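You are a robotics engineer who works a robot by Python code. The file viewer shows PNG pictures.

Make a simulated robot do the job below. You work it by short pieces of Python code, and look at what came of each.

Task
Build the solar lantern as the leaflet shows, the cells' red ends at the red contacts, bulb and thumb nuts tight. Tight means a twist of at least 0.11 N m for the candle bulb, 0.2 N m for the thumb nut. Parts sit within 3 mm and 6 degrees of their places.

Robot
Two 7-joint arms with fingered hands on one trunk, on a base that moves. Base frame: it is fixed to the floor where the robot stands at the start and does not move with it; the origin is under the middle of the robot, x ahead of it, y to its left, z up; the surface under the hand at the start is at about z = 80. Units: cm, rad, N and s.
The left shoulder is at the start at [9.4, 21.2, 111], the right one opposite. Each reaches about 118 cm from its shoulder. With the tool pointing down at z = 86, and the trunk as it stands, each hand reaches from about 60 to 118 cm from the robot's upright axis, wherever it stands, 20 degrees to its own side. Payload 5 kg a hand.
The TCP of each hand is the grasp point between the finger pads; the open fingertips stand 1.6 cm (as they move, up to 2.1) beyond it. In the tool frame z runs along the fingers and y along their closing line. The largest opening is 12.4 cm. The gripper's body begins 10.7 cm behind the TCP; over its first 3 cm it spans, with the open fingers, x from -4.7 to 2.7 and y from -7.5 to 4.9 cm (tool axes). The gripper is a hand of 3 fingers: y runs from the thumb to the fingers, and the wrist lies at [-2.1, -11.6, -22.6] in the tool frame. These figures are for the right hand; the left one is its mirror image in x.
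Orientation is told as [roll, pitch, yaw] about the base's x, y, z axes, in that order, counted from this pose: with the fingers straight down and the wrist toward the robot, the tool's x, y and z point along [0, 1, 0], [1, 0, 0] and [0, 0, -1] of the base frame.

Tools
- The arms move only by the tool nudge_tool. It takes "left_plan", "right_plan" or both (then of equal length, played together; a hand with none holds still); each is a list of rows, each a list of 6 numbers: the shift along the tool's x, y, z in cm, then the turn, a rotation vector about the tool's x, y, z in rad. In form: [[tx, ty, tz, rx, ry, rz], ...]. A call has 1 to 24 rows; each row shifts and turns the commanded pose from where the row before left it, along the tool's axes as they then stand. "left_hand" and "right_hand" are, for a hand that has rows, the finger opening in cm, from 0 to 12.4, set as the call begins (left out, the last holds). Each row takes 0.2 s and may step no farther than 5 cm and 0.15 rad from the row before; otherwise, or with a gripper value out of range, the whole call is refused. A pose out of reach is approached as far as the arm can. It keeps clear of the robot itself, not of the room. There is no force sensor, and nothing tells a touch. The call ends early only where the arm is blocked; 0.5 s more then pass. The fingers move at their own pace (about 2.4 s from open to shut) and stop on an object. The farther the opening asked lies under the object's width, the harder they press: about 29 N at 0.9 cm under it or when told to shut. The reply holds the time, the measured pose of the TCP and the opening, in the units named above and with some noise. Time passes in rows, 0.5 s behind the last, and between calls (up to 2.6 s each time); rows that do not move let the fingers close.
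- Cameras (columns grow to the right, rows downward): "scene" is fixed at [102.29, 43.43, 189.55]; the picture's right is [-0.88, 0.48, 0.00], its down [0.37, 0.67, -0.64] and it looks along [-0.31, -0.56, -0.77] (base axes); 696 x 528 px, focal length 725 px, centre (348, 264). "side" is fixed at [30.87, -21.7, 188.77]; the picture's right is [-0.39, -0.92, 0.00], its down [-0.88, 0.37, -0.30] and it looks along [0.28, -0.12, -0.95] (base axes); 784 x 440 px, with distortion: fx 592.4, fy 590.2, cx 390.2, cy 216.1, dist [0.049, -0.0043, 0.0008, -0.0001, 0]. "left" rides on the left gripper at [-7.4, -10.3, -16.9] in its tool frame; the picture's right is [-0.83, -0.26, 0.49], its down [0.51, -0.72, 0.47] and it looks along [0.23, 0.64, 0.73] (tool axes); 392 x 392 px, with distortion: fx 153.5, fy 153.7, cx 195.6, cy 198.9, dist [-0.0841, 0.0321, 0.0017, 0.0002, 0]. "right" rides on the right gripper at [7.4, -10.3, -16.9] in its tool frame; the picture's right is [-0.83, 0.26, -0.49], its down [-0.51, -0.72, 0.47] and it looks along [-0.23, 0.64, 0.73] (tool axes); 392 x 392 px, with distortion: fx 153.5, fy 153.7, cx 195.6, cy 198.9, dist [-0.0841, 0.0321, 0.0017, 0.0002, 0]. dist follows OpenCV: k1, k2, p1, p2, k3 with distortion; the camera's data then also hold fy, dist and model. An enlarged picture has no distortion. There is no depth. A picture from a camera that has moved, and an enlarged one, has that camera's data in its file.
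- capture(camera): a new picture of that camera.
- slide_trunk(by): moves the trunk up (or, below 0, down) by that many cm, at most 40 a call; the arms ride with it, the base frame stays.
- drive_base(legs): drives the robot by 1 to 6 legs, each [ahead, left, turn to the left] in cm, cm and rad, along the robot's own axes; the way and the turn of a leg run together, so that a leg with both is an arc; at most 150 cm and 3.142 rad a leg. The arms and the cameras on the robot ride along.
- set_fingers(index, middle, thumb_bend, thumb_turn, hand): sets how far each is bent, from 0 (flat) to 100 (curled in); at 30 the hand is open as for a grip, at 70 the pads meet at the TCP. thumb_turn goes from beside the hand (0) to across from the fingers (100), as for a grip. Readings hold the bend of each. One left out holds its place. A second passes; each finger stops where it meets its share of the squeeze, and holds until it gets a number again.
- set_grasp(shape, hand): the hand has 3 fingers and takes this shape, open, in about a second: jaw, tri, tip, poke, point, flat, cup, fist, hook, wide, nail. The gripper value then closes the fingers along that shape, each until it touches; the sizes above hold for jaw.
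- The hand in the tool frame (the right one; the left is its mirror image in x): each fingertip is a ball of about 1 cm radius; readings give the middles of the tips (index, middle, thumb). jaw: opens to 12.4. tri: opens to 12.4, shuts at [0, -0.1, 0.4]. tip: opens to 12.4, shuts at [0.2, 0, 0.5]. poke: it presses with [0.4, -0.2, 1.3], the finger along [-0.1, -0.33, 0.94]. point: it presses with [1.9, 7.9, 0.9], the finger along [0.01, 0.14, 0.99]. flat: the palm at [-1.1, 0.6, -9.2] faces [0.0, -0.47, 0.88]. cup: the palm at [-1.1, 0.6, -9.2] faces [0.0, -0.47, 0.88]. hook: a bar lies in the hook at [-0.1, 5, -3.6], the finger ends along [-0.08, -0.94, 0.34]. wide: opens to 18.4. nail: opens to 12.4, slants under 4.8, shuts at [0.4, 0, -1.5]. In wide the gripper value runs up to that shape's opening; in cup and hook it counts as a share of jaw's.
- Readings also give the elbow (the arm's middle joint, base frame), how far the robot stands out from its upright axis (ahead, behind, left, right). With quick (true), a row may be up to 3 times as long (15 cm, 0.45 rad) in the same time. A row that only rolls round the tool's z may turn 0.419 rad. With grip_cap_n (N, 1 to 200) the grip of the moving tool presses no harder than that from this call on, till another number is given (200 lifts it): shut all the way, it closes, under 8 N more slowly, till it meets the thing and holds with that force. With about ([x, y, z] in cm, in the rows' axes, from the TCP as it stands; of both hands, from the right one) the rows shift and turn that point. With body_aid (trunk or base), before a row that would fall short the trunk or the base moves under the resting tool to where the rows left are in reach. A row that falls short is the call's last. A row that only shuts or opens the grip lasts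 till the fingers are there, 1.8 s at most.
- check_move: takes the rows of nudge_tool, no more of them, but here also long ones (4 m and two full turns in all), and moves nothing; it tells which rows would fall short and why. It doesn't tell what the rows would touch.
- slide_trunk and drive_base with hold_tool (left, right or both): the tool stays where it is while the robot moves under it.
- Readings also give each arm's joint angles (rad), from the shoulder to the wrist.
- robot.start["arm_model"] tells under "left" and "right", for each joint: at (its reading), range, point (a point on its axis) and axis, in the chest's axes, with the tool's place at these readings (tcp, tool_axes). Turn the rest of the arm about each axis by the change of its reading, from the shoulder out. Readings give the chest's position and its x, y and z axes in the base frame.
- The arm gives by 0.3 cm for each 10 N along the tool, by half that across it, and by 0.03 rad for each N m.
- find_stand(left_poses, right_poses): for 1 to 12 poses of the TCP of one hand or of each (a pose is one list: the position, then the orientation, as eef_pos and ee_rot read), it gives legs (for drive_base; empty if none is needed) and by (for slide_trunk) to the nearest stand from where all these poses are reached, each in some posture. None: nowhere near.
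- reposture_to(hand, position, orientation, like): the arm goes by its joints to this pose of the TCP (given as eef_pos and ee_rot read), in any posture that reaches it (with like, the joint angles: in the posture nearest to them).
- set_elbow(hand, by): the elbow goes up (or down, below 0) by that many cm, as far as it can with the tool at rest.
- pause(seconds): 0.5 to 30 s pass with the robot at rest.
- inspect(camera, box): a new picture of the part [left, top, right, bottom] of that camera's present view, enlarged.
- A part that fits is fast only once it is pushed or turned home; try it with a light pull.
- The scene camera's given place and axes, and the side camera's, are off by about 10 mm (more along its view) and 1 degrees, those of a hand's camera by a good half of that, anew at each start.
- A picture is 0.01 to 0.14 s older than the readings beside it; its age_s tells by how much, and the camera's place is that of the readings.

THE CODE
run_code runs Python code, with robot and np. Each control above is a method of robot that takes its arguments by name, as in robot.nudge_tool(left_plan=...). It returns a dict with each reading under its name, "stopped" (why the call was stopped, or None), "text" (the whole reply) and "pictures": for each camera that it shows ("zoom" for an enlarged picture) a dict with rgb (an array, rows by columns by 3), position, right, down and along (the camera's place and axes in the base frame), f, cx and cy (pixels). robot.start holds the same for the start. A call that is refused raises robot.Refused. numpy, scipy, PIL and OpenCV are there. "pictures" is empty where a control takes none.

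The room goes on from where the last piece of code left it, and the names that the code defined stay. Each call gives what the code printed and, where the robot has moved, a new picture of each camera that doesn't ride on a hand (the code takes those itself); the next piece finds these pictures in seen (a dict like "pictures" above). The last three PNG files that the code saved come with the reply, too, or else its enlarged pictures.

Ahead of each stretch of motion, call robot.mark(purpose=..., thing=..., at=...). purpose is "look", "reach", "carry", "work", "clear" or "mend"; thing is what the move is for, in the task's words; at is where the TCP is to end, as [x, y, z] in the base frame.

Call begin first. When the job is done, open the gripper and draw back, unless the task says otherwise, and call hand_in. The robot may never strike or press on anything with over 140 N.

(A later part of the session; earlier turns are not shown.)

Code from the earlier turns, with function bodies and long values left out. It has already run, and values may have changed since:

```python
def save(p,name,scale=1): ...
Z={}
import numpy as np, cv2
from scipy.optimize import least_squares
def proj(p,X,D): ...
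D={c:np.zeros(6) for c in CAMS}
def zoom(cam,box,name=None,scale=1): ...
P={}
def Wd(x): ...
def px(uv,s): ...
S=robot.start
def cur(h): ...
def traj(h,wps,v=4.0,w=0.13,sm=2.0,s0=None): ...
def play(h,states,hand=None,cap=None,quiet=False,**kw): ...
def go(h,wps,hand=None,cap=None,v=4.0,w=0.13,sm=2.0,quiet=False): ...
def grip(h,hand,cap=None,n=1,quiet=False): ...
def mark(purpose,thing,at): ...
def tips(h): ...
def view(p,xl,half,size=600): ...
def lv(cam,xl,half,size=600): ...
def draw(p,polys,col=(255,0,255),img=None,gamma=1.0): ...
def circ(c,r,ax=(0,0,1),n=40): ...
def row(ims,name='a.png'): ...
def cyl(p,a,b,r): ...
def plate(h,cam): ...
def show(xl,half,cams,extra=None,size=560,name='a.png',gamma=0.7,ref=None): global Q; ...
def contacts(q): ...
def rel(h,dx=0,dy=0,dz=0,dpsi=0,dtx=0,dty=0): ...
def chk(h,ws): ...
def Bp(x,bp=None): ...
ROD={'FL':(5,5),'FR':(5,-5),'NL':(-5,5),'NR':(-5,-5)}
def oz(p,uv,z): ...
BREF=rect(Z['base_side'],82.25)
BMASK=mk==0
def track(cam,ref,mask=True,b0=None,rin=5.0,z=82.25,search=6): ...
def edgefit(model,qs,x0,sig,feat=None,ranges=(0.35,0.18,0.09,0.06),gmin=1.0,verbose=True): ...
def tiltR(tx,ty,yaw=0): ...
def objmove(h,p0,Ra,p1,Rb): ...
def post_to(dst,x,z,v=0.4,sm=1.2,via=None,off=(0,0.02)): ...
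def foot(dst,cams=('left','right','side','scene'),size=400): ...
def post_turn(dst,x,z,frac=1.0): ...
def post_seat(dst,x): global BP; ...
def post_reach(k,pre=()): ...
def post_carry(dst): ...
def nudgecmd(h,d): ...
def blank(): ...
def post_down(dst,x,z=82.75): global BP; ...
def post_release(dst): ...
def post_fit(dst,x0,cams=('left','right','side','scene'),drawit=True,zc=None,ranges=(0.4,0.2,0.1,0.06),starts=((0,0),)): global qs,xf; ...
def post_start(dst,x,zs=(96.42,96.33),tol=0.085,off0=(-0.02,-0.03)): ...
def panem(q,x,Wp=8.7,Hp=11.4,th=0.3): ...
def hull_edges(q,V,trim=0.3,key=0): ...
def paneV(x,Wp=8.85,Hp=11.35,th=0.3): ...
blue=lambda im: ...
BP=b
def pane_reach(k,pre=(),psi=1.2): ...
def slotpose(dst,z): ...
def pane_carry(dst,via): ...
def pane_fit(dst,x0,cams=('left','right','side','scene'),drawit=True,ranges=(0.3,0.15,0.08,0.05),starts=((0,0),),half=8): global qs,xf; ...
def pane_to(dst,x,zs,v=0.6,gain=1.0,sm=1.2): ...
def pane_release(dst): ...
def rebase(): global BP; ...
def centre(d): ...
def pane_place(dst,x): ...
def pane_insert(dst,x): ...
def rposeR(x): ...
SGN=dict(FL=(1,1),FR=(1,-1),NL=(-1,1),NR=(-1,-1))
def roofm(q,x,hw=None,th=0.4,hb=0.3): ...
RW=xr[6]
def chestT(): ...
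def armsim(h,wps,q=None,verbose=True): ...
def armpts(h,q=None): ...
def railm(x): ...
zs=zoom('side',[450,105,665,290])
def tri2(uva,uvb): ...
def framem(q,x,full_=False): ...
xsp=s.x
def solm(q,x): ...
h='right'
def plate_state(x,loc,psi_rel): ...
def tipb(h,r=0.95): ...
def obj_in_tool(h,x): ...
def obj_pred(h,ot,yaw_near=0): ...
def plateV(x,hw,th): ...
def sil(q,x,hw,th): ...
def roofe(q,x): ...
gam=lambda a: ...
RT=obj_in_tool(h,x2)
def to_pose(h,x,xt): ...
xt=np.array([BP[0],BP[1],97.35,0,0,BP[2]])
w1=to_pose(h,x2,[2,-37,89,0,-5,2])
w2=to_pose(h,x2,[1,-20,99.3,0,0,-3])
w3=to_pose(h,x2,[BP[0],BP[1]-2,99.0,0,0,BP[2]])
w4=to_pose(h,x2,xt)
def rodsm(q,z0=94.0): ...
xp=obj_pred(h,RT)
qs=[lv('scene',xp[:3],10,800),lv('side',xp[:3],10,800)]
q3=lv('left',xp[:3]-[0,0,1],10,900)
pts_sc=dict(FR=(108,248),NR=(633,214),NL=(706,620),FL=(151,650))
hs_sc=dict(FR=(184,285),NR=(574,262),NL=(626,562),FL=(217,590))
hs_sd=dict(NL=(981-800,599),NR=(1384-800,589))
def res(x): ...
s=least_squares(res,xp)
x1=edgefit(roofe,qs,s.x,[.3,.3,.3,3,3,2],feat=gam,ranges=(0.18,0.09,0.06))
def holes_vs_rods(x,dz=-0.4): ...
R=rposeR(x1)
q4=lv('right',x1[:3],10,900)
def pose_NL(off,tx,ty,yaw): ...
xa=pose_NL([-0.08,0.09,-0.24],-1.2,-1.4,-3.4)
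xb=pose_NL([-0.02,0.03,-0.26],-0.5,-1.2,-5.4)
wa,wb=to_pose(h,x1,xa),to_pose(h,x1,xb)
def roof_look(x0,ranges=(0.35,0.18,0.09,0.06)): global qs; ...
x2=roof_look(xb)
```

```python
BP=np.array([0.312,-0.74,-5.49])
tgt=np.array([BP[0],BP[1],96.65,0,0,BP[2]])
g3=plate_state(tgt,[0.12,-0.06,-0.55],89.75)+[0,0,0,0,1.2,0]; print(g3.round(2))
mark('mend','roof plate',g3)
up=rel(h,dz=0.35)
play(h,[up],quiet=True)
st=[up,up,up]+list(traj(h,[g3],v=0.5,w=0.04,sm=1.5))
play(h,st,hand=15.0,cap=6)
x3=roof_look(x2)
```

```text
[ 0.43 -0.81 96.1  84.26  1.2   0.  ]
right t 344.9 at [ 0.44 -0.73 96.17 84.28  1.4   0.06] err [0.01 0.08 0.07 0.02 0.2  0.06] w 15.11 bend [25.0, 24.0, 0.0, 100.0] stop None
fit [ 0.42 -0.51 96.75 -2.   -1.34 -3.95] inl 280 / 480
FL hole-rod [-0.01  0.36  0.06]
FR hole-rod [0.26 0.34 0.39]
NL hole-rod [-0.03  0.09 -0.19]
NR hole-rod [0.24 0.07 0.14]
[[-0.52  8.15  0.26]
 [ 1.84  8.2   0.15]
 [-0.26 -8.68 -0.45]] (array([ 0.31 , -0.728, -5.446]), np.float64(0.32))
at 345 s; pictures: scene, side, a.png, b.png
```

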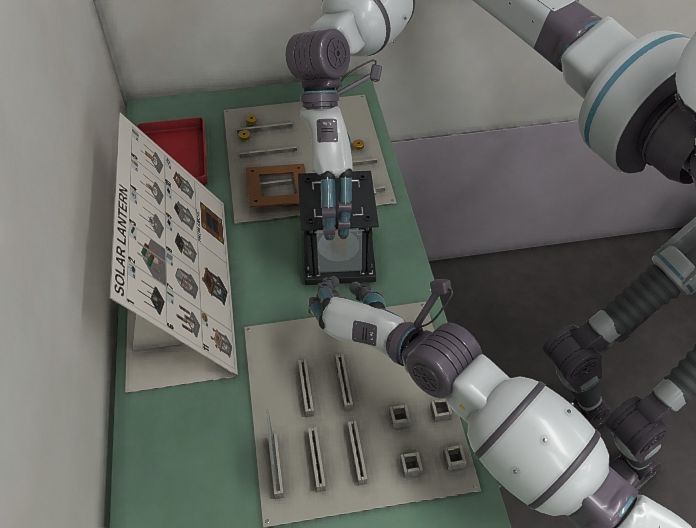

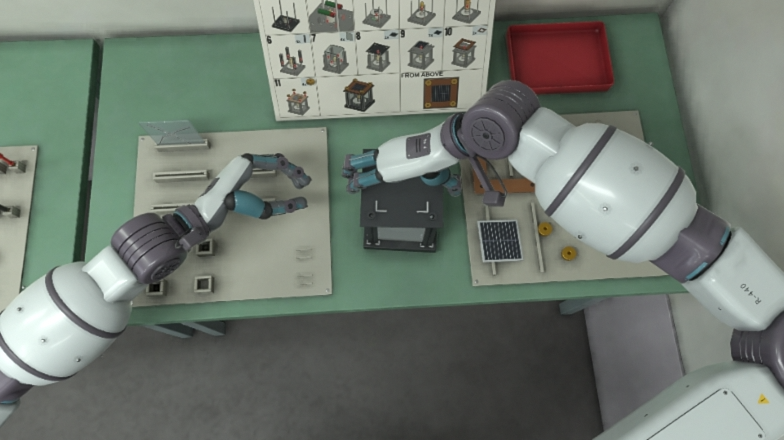

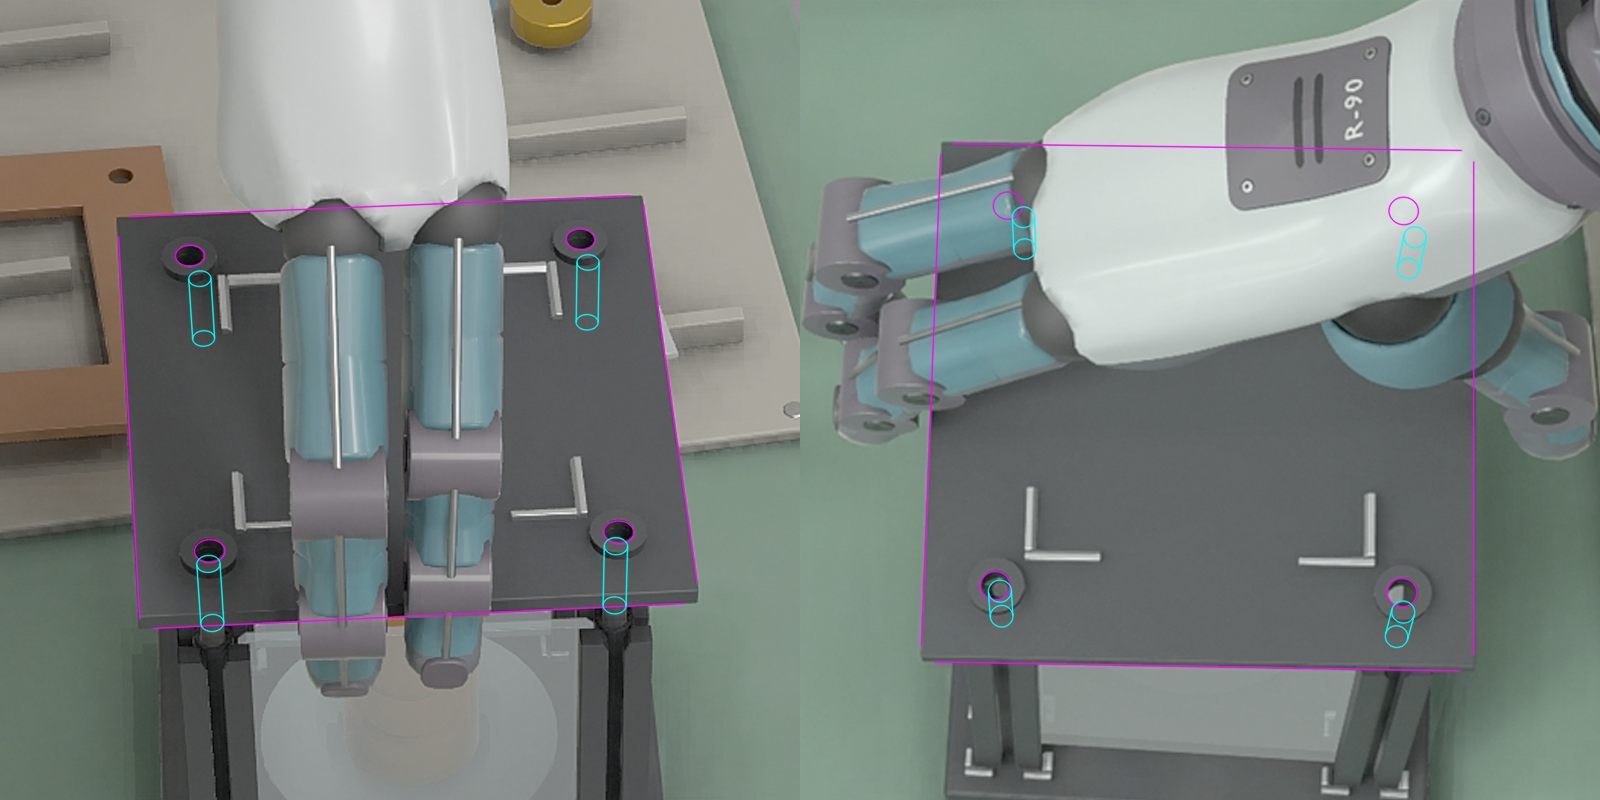

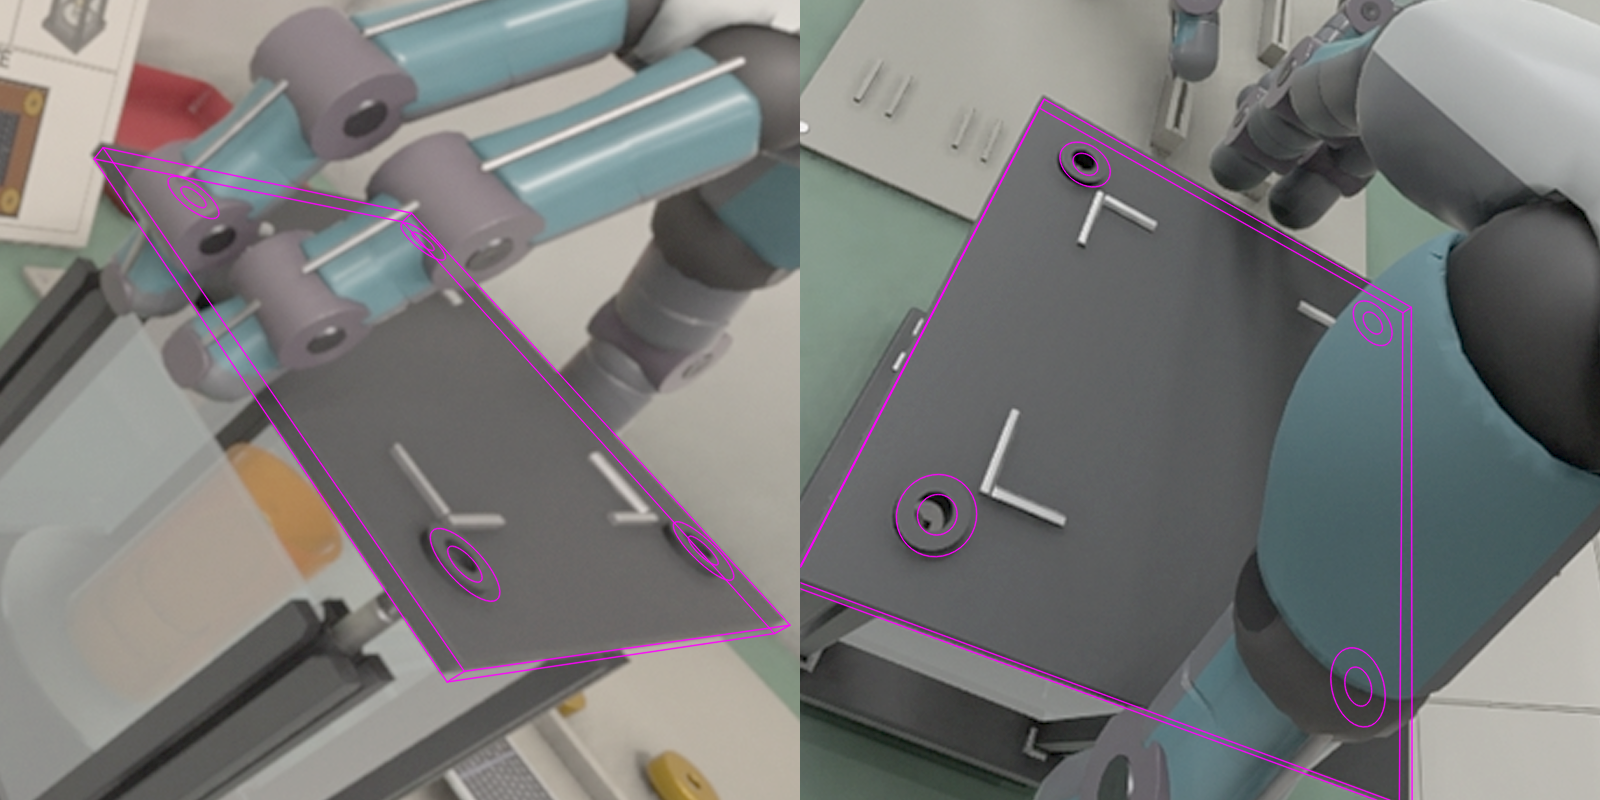

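```python
grip(h,12.6,cap=6); print(S['right_fingertips'])
x4=roof_look(np.array([BP[0]+.03,BP[1]+.05,96.6,-1,-1,-5.0]))
```

```text
right t 346.4 at [ 0.45 -0.74 96.19 84.26  1.41  0.06] err [0.03 0.07 0.09 0.   0.21 0.06] w 12.17 bend [30.0, 29.0, 17.0, 97.0] stop None
[[0.79, 7.14, 0.44], [-1.53, 7.3, 0.39], [-0.02, -7.46, 0.15]]
fit [ 0.24 -0.84 96.4   0.46 -3.89 -5.21] inl 108 / 480
FL hole-rod [-0.08 -0.07  0.16]
FR hole-rod [-0.03 -0.07  0.02]
NL hole-rod [-0.06 -0.11 -0.51]
NR hole-rod [-0.01 -0.12 -0.65]
[[-0.56  7.26 -0.54]
 [ 1.76  7.4  -0.66]
 [ 0.12 -7.35 -0.45]] (array([ 0.312, -0.726, -5.464]), np.float64(0.33))
at 346 s; pictures: scene, side, a.png, b.png
```

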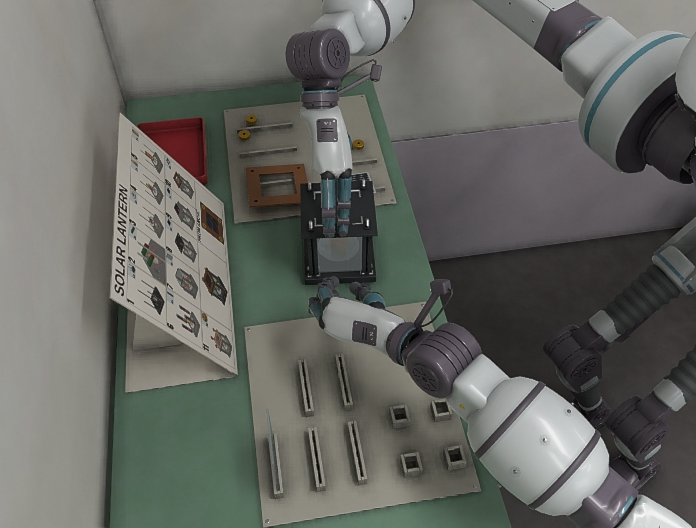

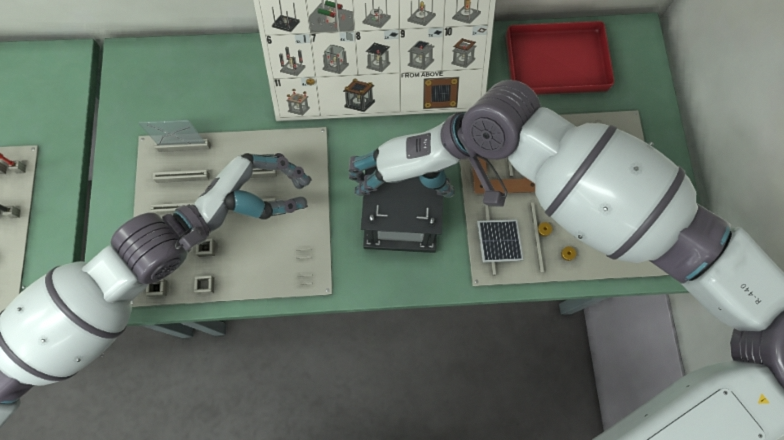

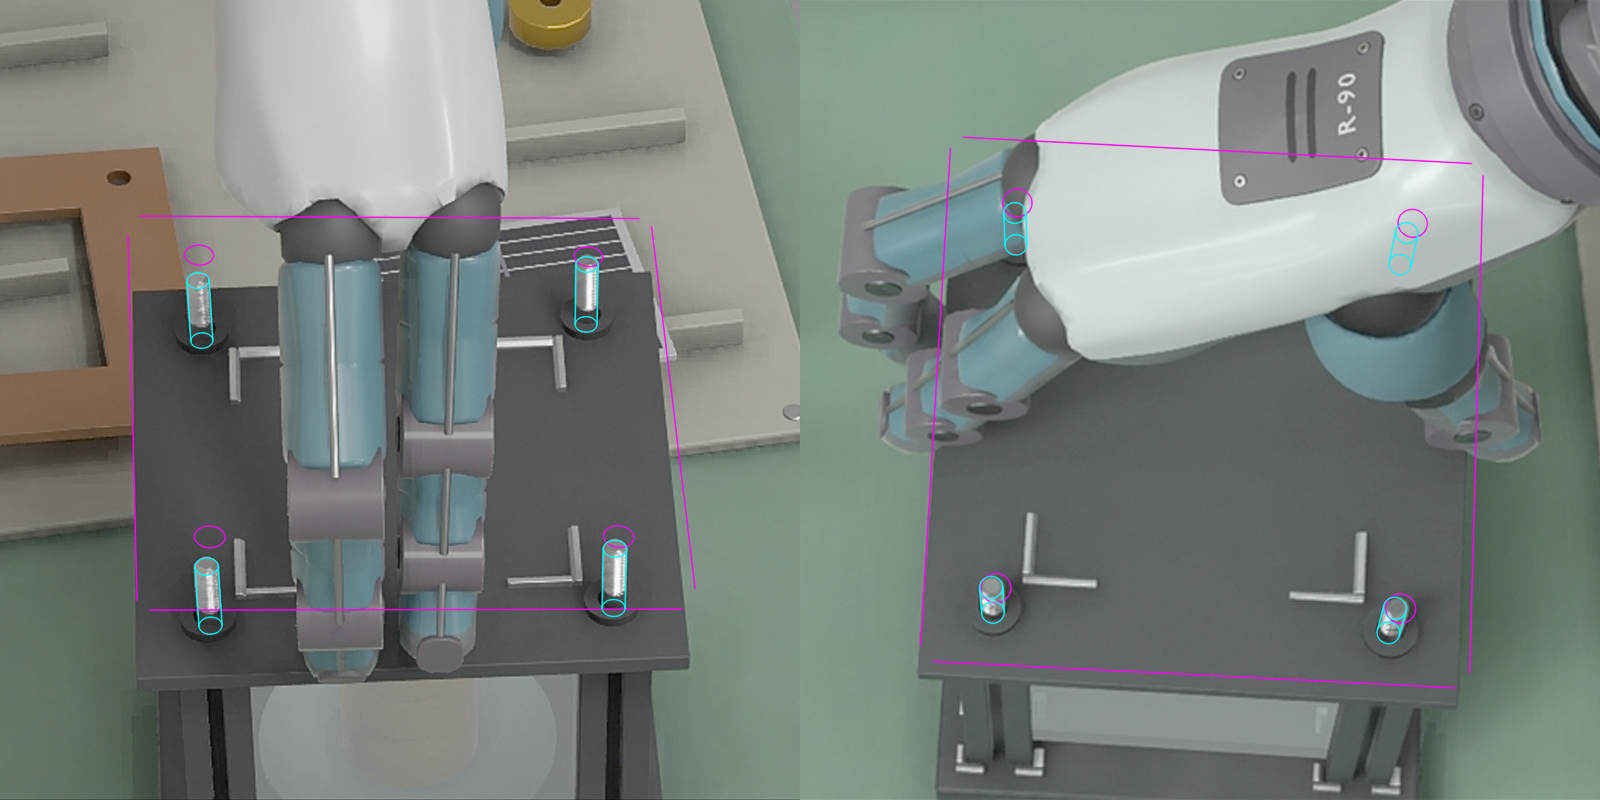

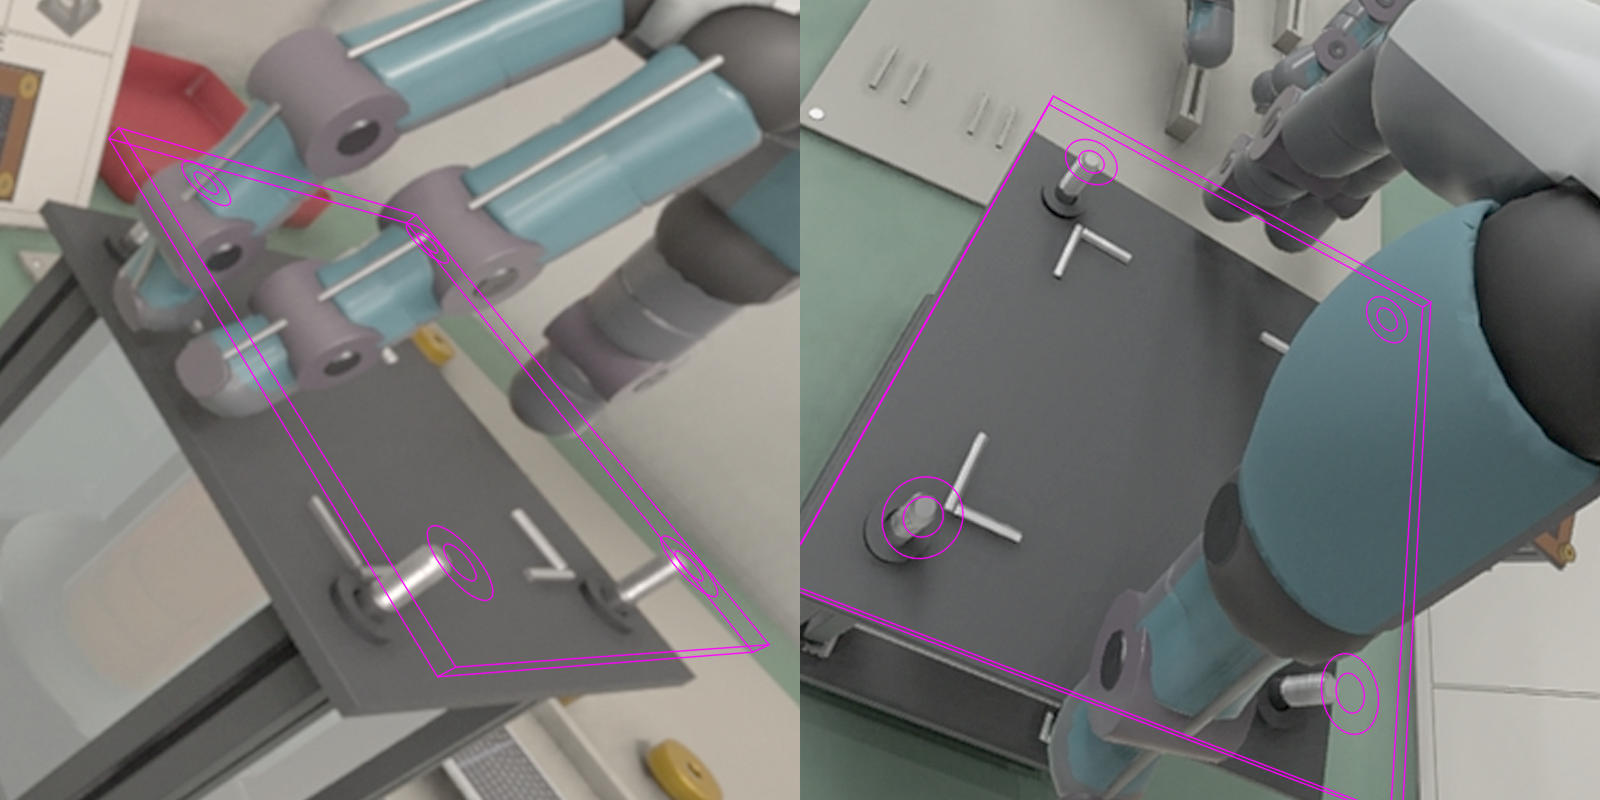

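```python
x5=roof_look(np.array([BP[0],BP[1],94.0,0,0,BP[2]]))
qL=lv('side',Bp([-4,0,94]),6,1000); qM=lv('scene',Bp([-3.7,3.7,94]),2.2,800); qN=lv('right',Bp([-3.7,-3.7,94]),2.2,800); qO=lv('left',Bp([-3.7,3.7,94]),2.2,800)
def sq_(x,hw,z): return x[:3]+(np.array([[1,1,0],[1,-1,0],[-1,-1,0],[-1,1,0],[1,1,0.]])*hw+[0,0,z])@rposeR(x).T
row([draw(q,[sq_(x5,4.0,0)],gamma=0.6) for q in(qM,qN,qO)],'b.png'); row([draw(qL,[sq_(x5,4.0,0)],gamma=0.6)],'c.png')
```

```text
fit [ 0.31 -0.77 94.04 -0.37  0.1  -5.86] inl 255 / 480
FL hole-rod [ 0.02 -0.07 -2.65]
FR hole-rod [-0.04 -0.06 -2.58]
NL hole-rod [ 0.03 -0.   -2.64]
NR hole-rod [-0.04  0.01 -2.57]
[[-0.67  7.17  1.93]
 [ 1.65  7.34  1.98]
 [ 0.17 -7.43  1.77]] (array([ 0.312, -0.725, -5.452]), np.float64(0.33))
at 346 s; pictures: a.png, c.png
```

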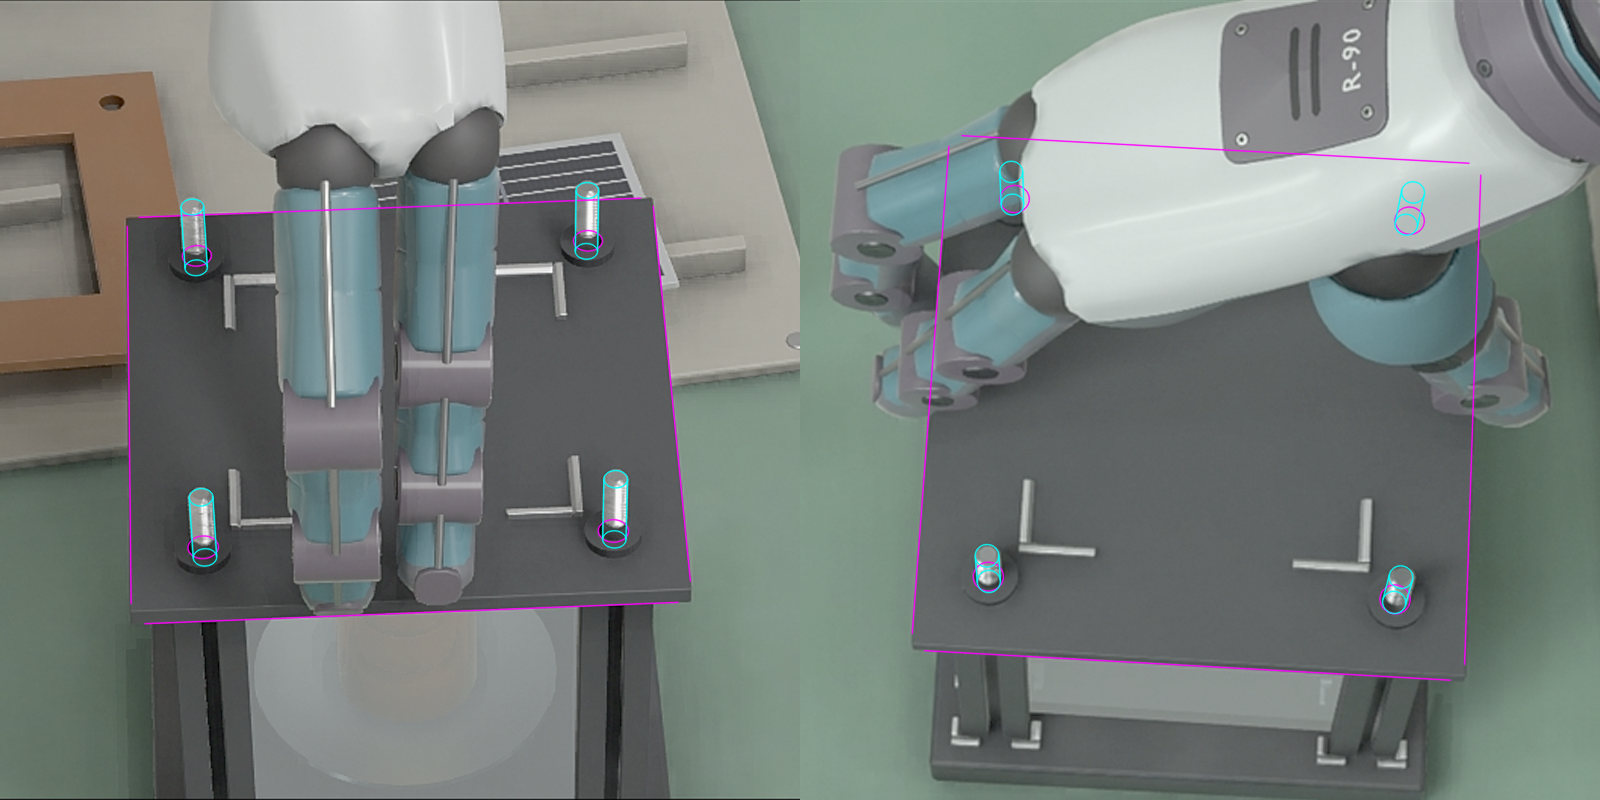

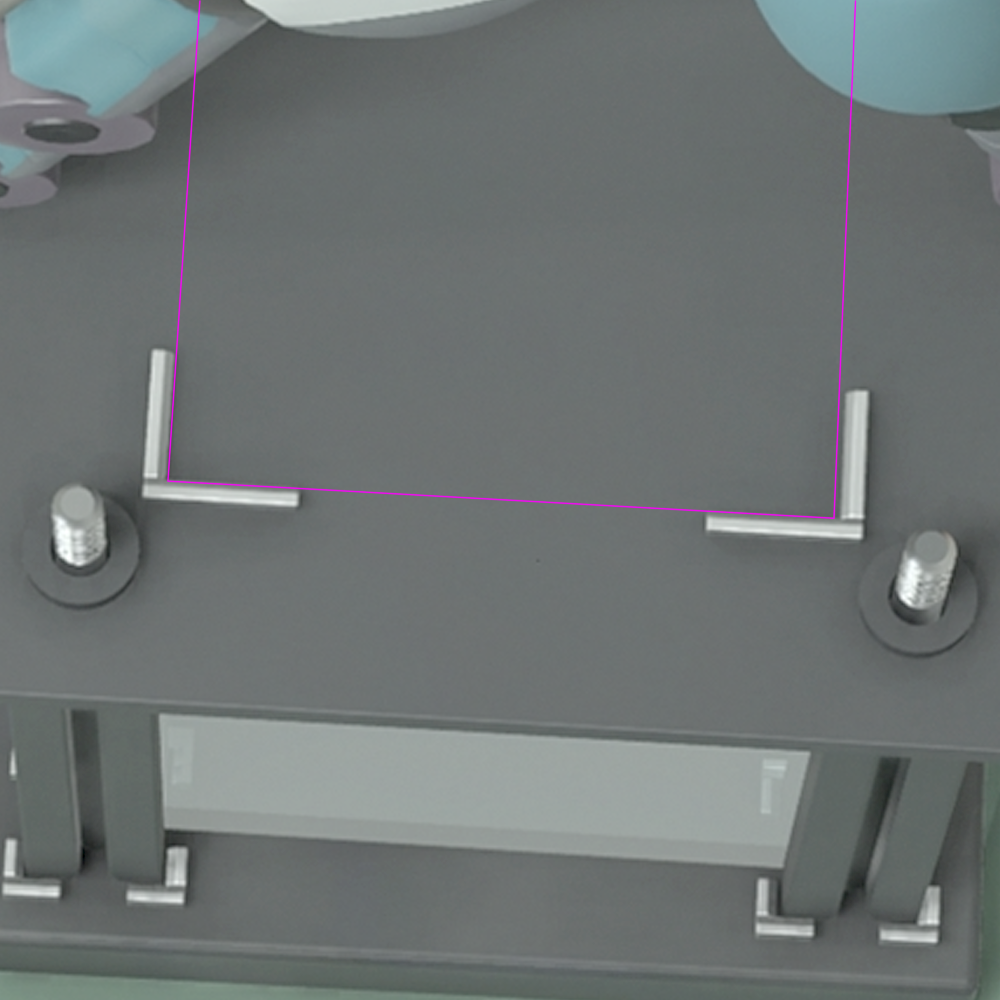

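```python
XROOF=x5.copy(); BP=np.array([0.312,-0.727,-5.45])
print('rail5 far',oz(zs,px(np.array([451,481.]),2),81.55).round(2),'near',oz(zs,px(np.array([487,811.]),2),81.55).round(2))
print('rail3 near',oz(zs,px(np.array([570,338.]),2),81.55).round(2),'far',oz(zs,px(np.array([550,186.]),2),81.55).round(2))
print('rail1',oz(zs,px(np.array([981,86.]),2),81.55).round(2),oz(zs,px(np.array([1012,274.]),2),81.55).round(2),'rail4',oz(zs,px(np.array([670,469.]),2),81.55).round(2),oz(zs,px(np.array([714,798.]),2),81.55).round(2))
print([ (k,np.round(v,1).tolist()) for k,v in P.items() if k[0] in 'ck'][:12])
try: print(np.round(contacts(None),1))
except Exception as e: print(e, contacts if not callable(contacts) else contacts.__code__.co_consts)
row([draw(q,[sq_(x5,4.0,0)],gamma=0.6) for q in(qM,qN,qO)],'b.png')
print(list(Z.keys()))
save(zoom('side',[255,0,385,75]),'a.png',2)
```

```text
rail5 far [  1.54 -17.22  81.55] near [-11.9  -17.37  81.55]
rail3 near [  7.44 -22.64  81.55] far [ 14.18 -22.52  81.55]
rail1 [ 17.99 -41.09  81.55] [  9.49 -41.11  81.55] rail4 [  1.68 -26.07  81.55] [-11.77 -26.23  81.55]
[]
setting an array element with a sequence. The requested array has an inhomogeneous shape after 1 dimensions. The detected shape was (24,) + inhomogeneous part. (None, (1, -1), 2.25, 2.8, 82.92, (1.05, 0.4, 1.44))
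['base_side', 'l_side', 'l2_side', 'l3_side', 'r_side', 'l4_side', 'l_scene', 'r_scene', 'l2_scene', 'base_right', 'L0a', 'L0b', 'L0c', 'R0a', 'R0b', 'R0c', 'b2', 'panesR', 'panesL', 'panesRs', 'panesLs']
at 346 s; pictures: a.png
```

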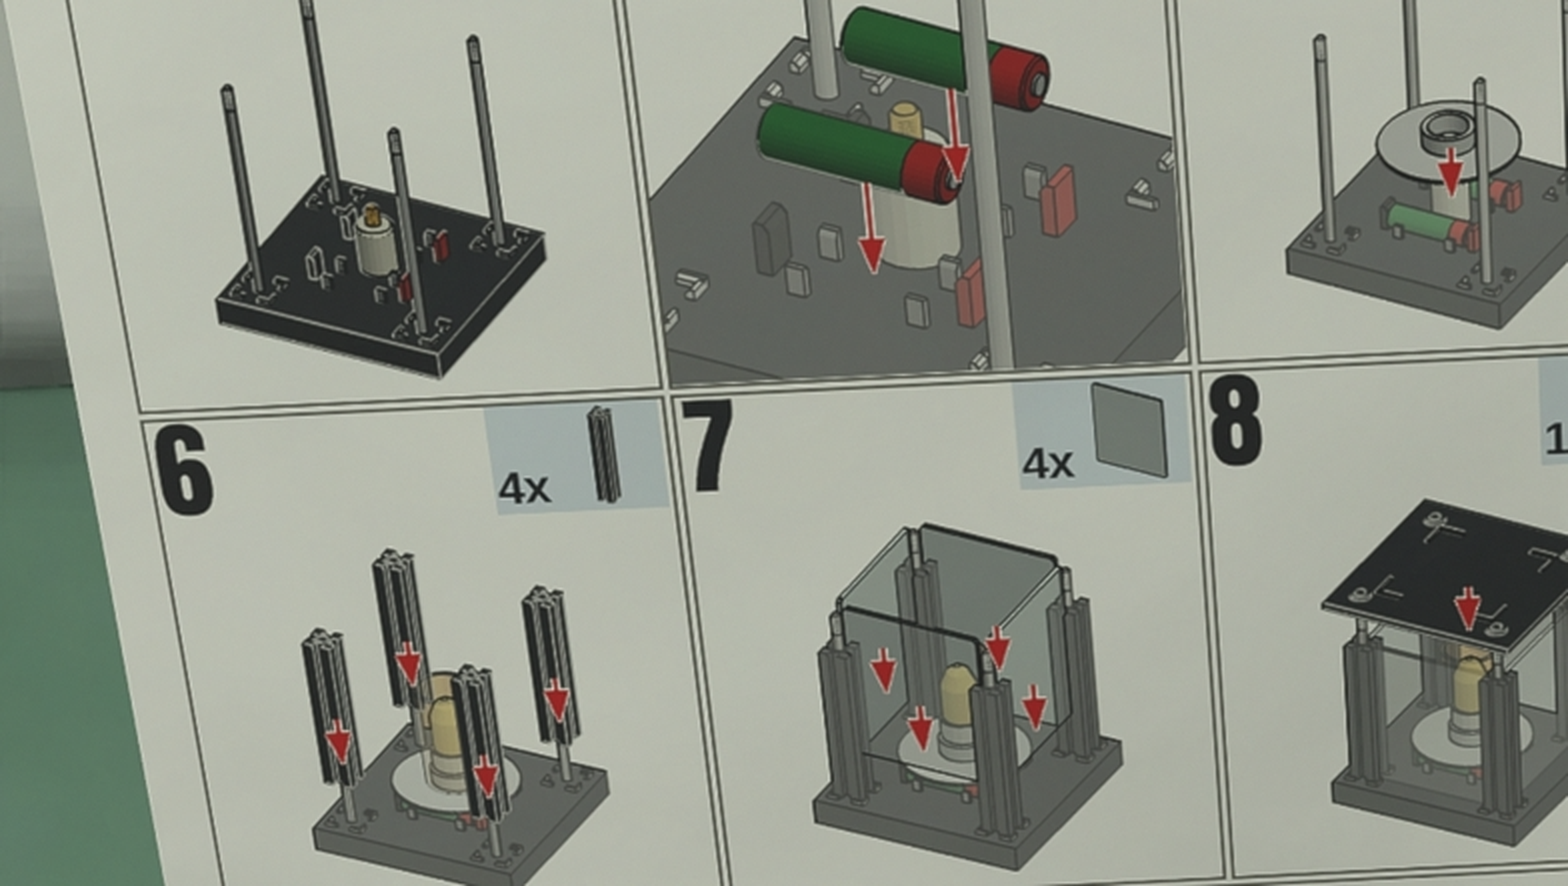

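```python
pc=xsp[:3]+rposeR(xsp)@np.array([0,-0.35,0]); print(pc)
gp=np.array([pc[0]-0.08,pc[1]+0.03,82.2,xsp[5]+0.1,4,0])
wps=[[0.4,-0.9,99.8,82,1,0],[-4.5,-17,99.8,22,2,0],gp+[0,-0.3,7,0,0,0],gp+[0,-0.1,2.0,0,0,0]]
chk(h,wps)
mark('reach','solar panel',gp)
st=traj(h,wps,v=[2.5,4,4,2.5],w=0.14,sm=2)
play(h,st[:3],quiet=True); play(h,st[3:],hand=9.6,cap=8)
print(S['right_fingertips']); print(tips(h).round(2))
def handbias(h,cams=('side','scene')):
    ims=[]
    for c in cams:
        q,X=plate(h,c); ims.append(draw(view(q,X.mean(0),2.5,500),[[x] for x in X]))
    row(ims,'b.png')
show(xsp[:3]+[0,0,0.7],7,['scene','left','right'],extra=lambda q:solm(q,xsp),ref=tipb(h),size=620); handbias(h)
```

```text
[ -5.447 -19.443  81.51 ]
every row is in reach
right t 350.5 at [ -5.59 -19.56  84.18   2.39   3.75  -0.07] err [-0.07 -0.05 -0.02 -0.   -0.25 -0.07] w 9.53 bend [39.0, 39.0, 40.0, 98.0] stop None
[[0.91, 5.8, 0.46], [-1.49, 5.87, 0.57], [0.15, -5.87, 0.38]]
[[  0.16 -18.38  83.8 ]
 [  0.33 -20.76  83.54]
 [-11.46 -19.63  83.79]]
at 351 s; pictures: scene, side, a.png, b.png
```

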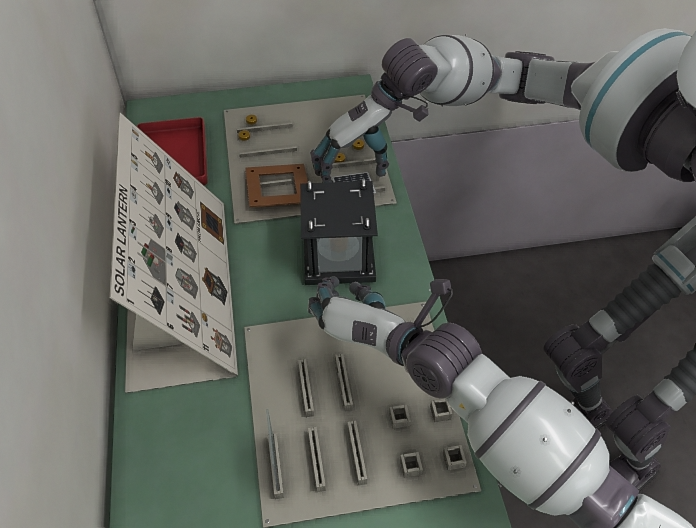

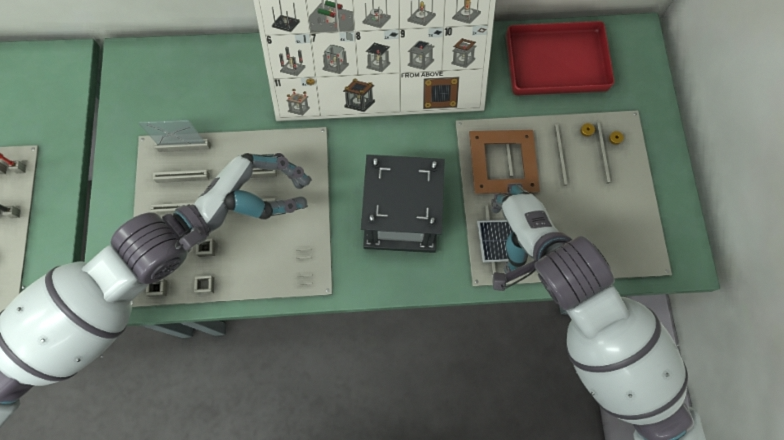

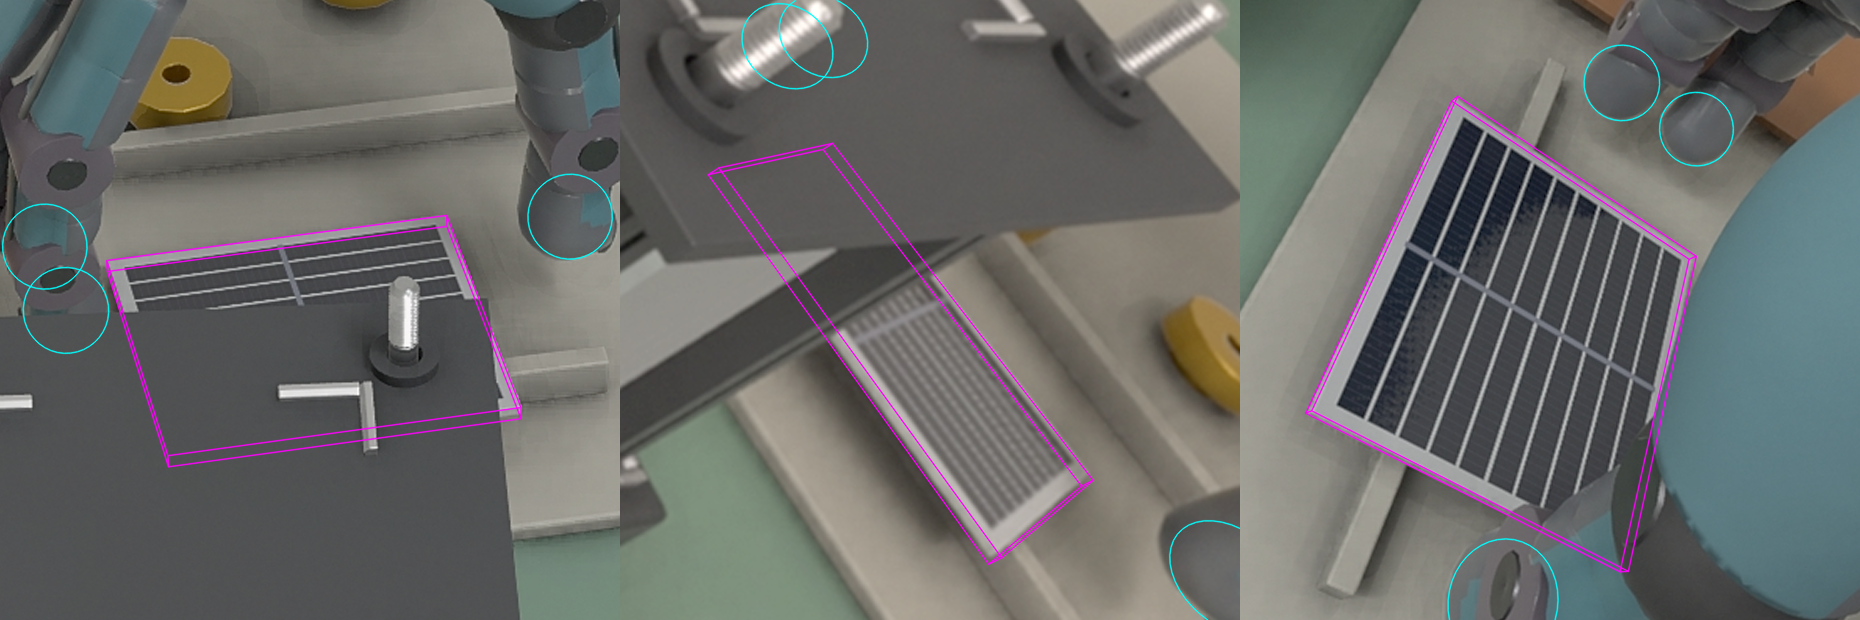

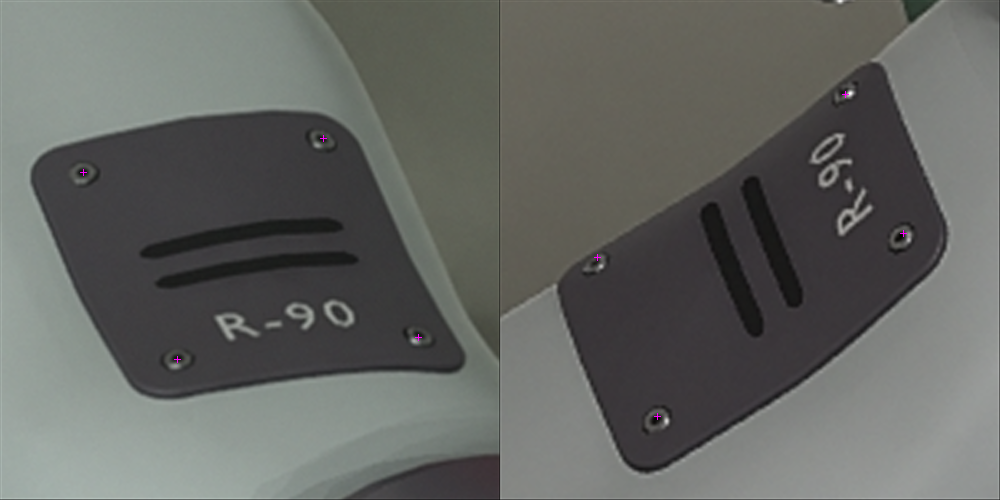

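```python
gp=np.array([-5.42,-19.60,82.21,2.3,0.7,-0.6])
go(h,[gp],v=1.0,w=0.05,sm=1.5); print(tips(h).round(2))
grip(h,6.5,cap=8); print(S['right_fingertips']); print(((tips(h)-xsp[:3])@rposeR(xsp)).round(2))
def sole(q,x): return sil(q,x,3.99,0.3)
show(xsp[:3]+[0,0,0.3],7,['scene','side','right'],extra=lambda q:solm(q,xsp),ref=tipb(h),size=620)
```

```text
right t 351.6 at [ -5.51 -19.67  82.23   2.4    0.78  -0.51] err [-0.09 -0.07  0.02  0.1   0.08  0.09] w 9.53 bend [39.0, 39.0, 40.0, 98.0] stop None
[[  0.25 -18.51  81.84]
 [  0.43 -20.9   81.7 ]
 [-11.37 -19.76  81.8 ]]
right t 352.7 at [ -5.44 -19.62  82.44   2.39   0.88  -0.61] err [-0.02 -0.02  0.23  0.09  0.18 -0.01] w 7.29 bend [45.0, 47.0, 47.0, 99.0] stop None
[[0.87, 4.83, 0.54], [-1.46, 4.59, 0.48], [-0.01, -4.71, 0.32]]
[[ 4.83  0.43  0.29]
 [ 4.6  -1.86  0.73]
 [-4.71 -0.43  0.61]]
at 353 s; pictures: scene, side, a.png
```

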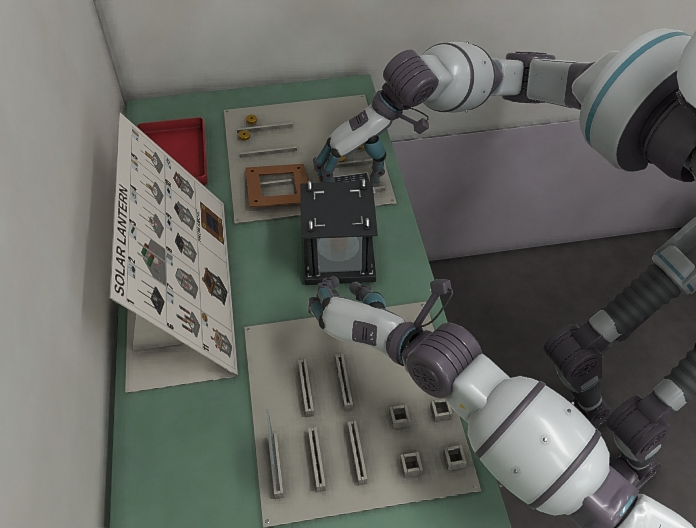

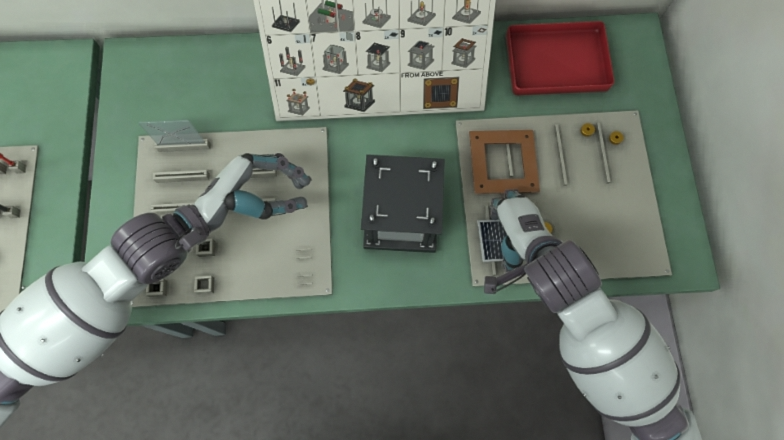

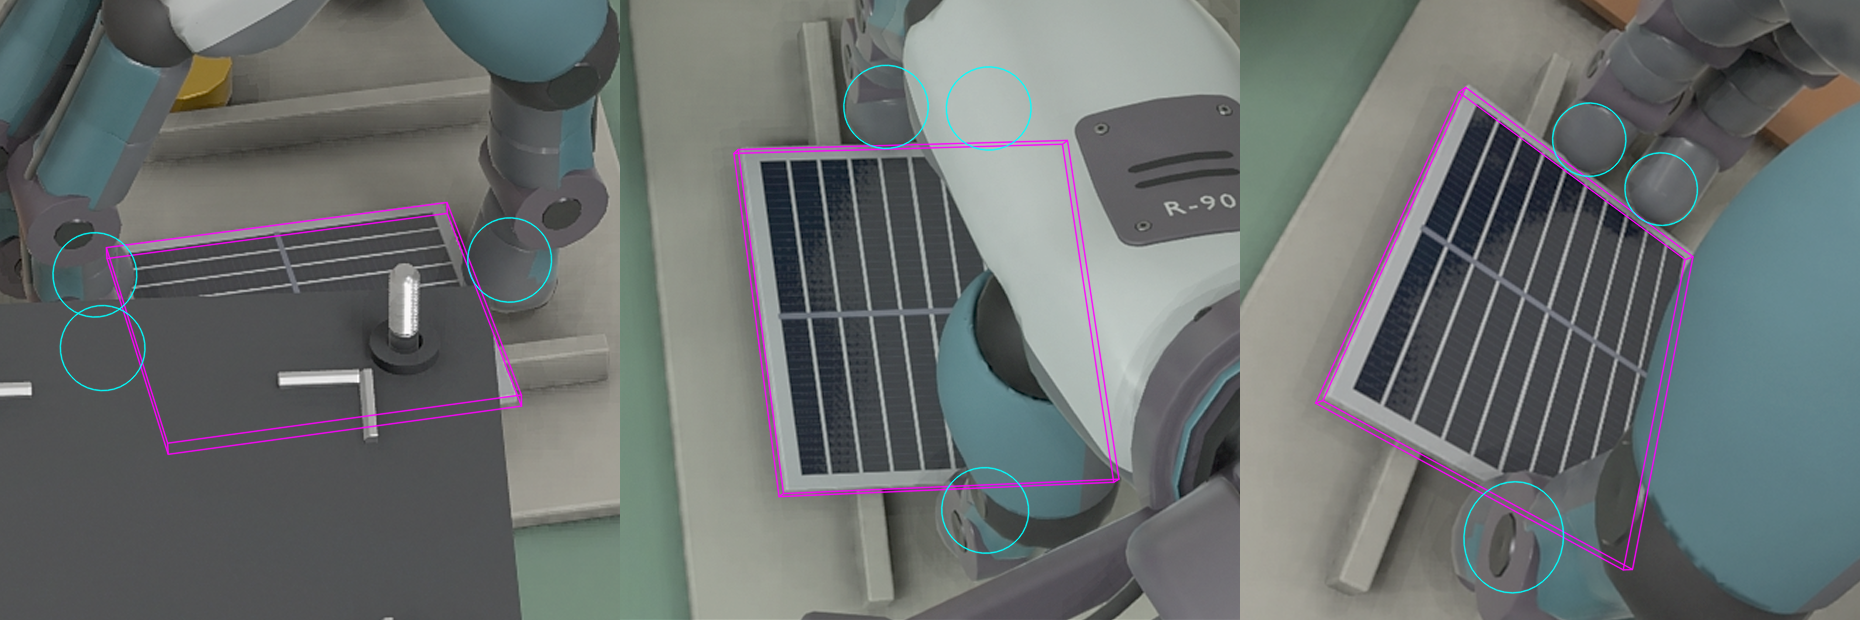

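```python
T_=tips(h)
brd=lambda q:[circ([*t[:2],80.57],0.3) for t in T_]
ims=[]
for cam,i in(('scene',2),('left',2),('right',0),('right',1)):
    q=lv(cam,T_[i]-[0,0,0.4],2.2,480 if cam!='left' else 480); ims.append(draw(q,tipb(h)(q)+brd(q),(0,255,255),draw(q,solm(q,xsp),gamma=0.6)))
row(ims,'a.png')
q=lv('side',T_[0],2.5,600); q2=lv('side',T_[2],2.5,600); q3=lv('right',T_[2],2.5,600); row([draw(q_,tipb(h)(q_)+brd(q_),(0,255,255),draw(q_,solm(q_,xsp),gamma=0.6)) for q_ in(q,q2,q3)],'b.png')
```

```text
at 353 s; pictures: a.png, b.png
```

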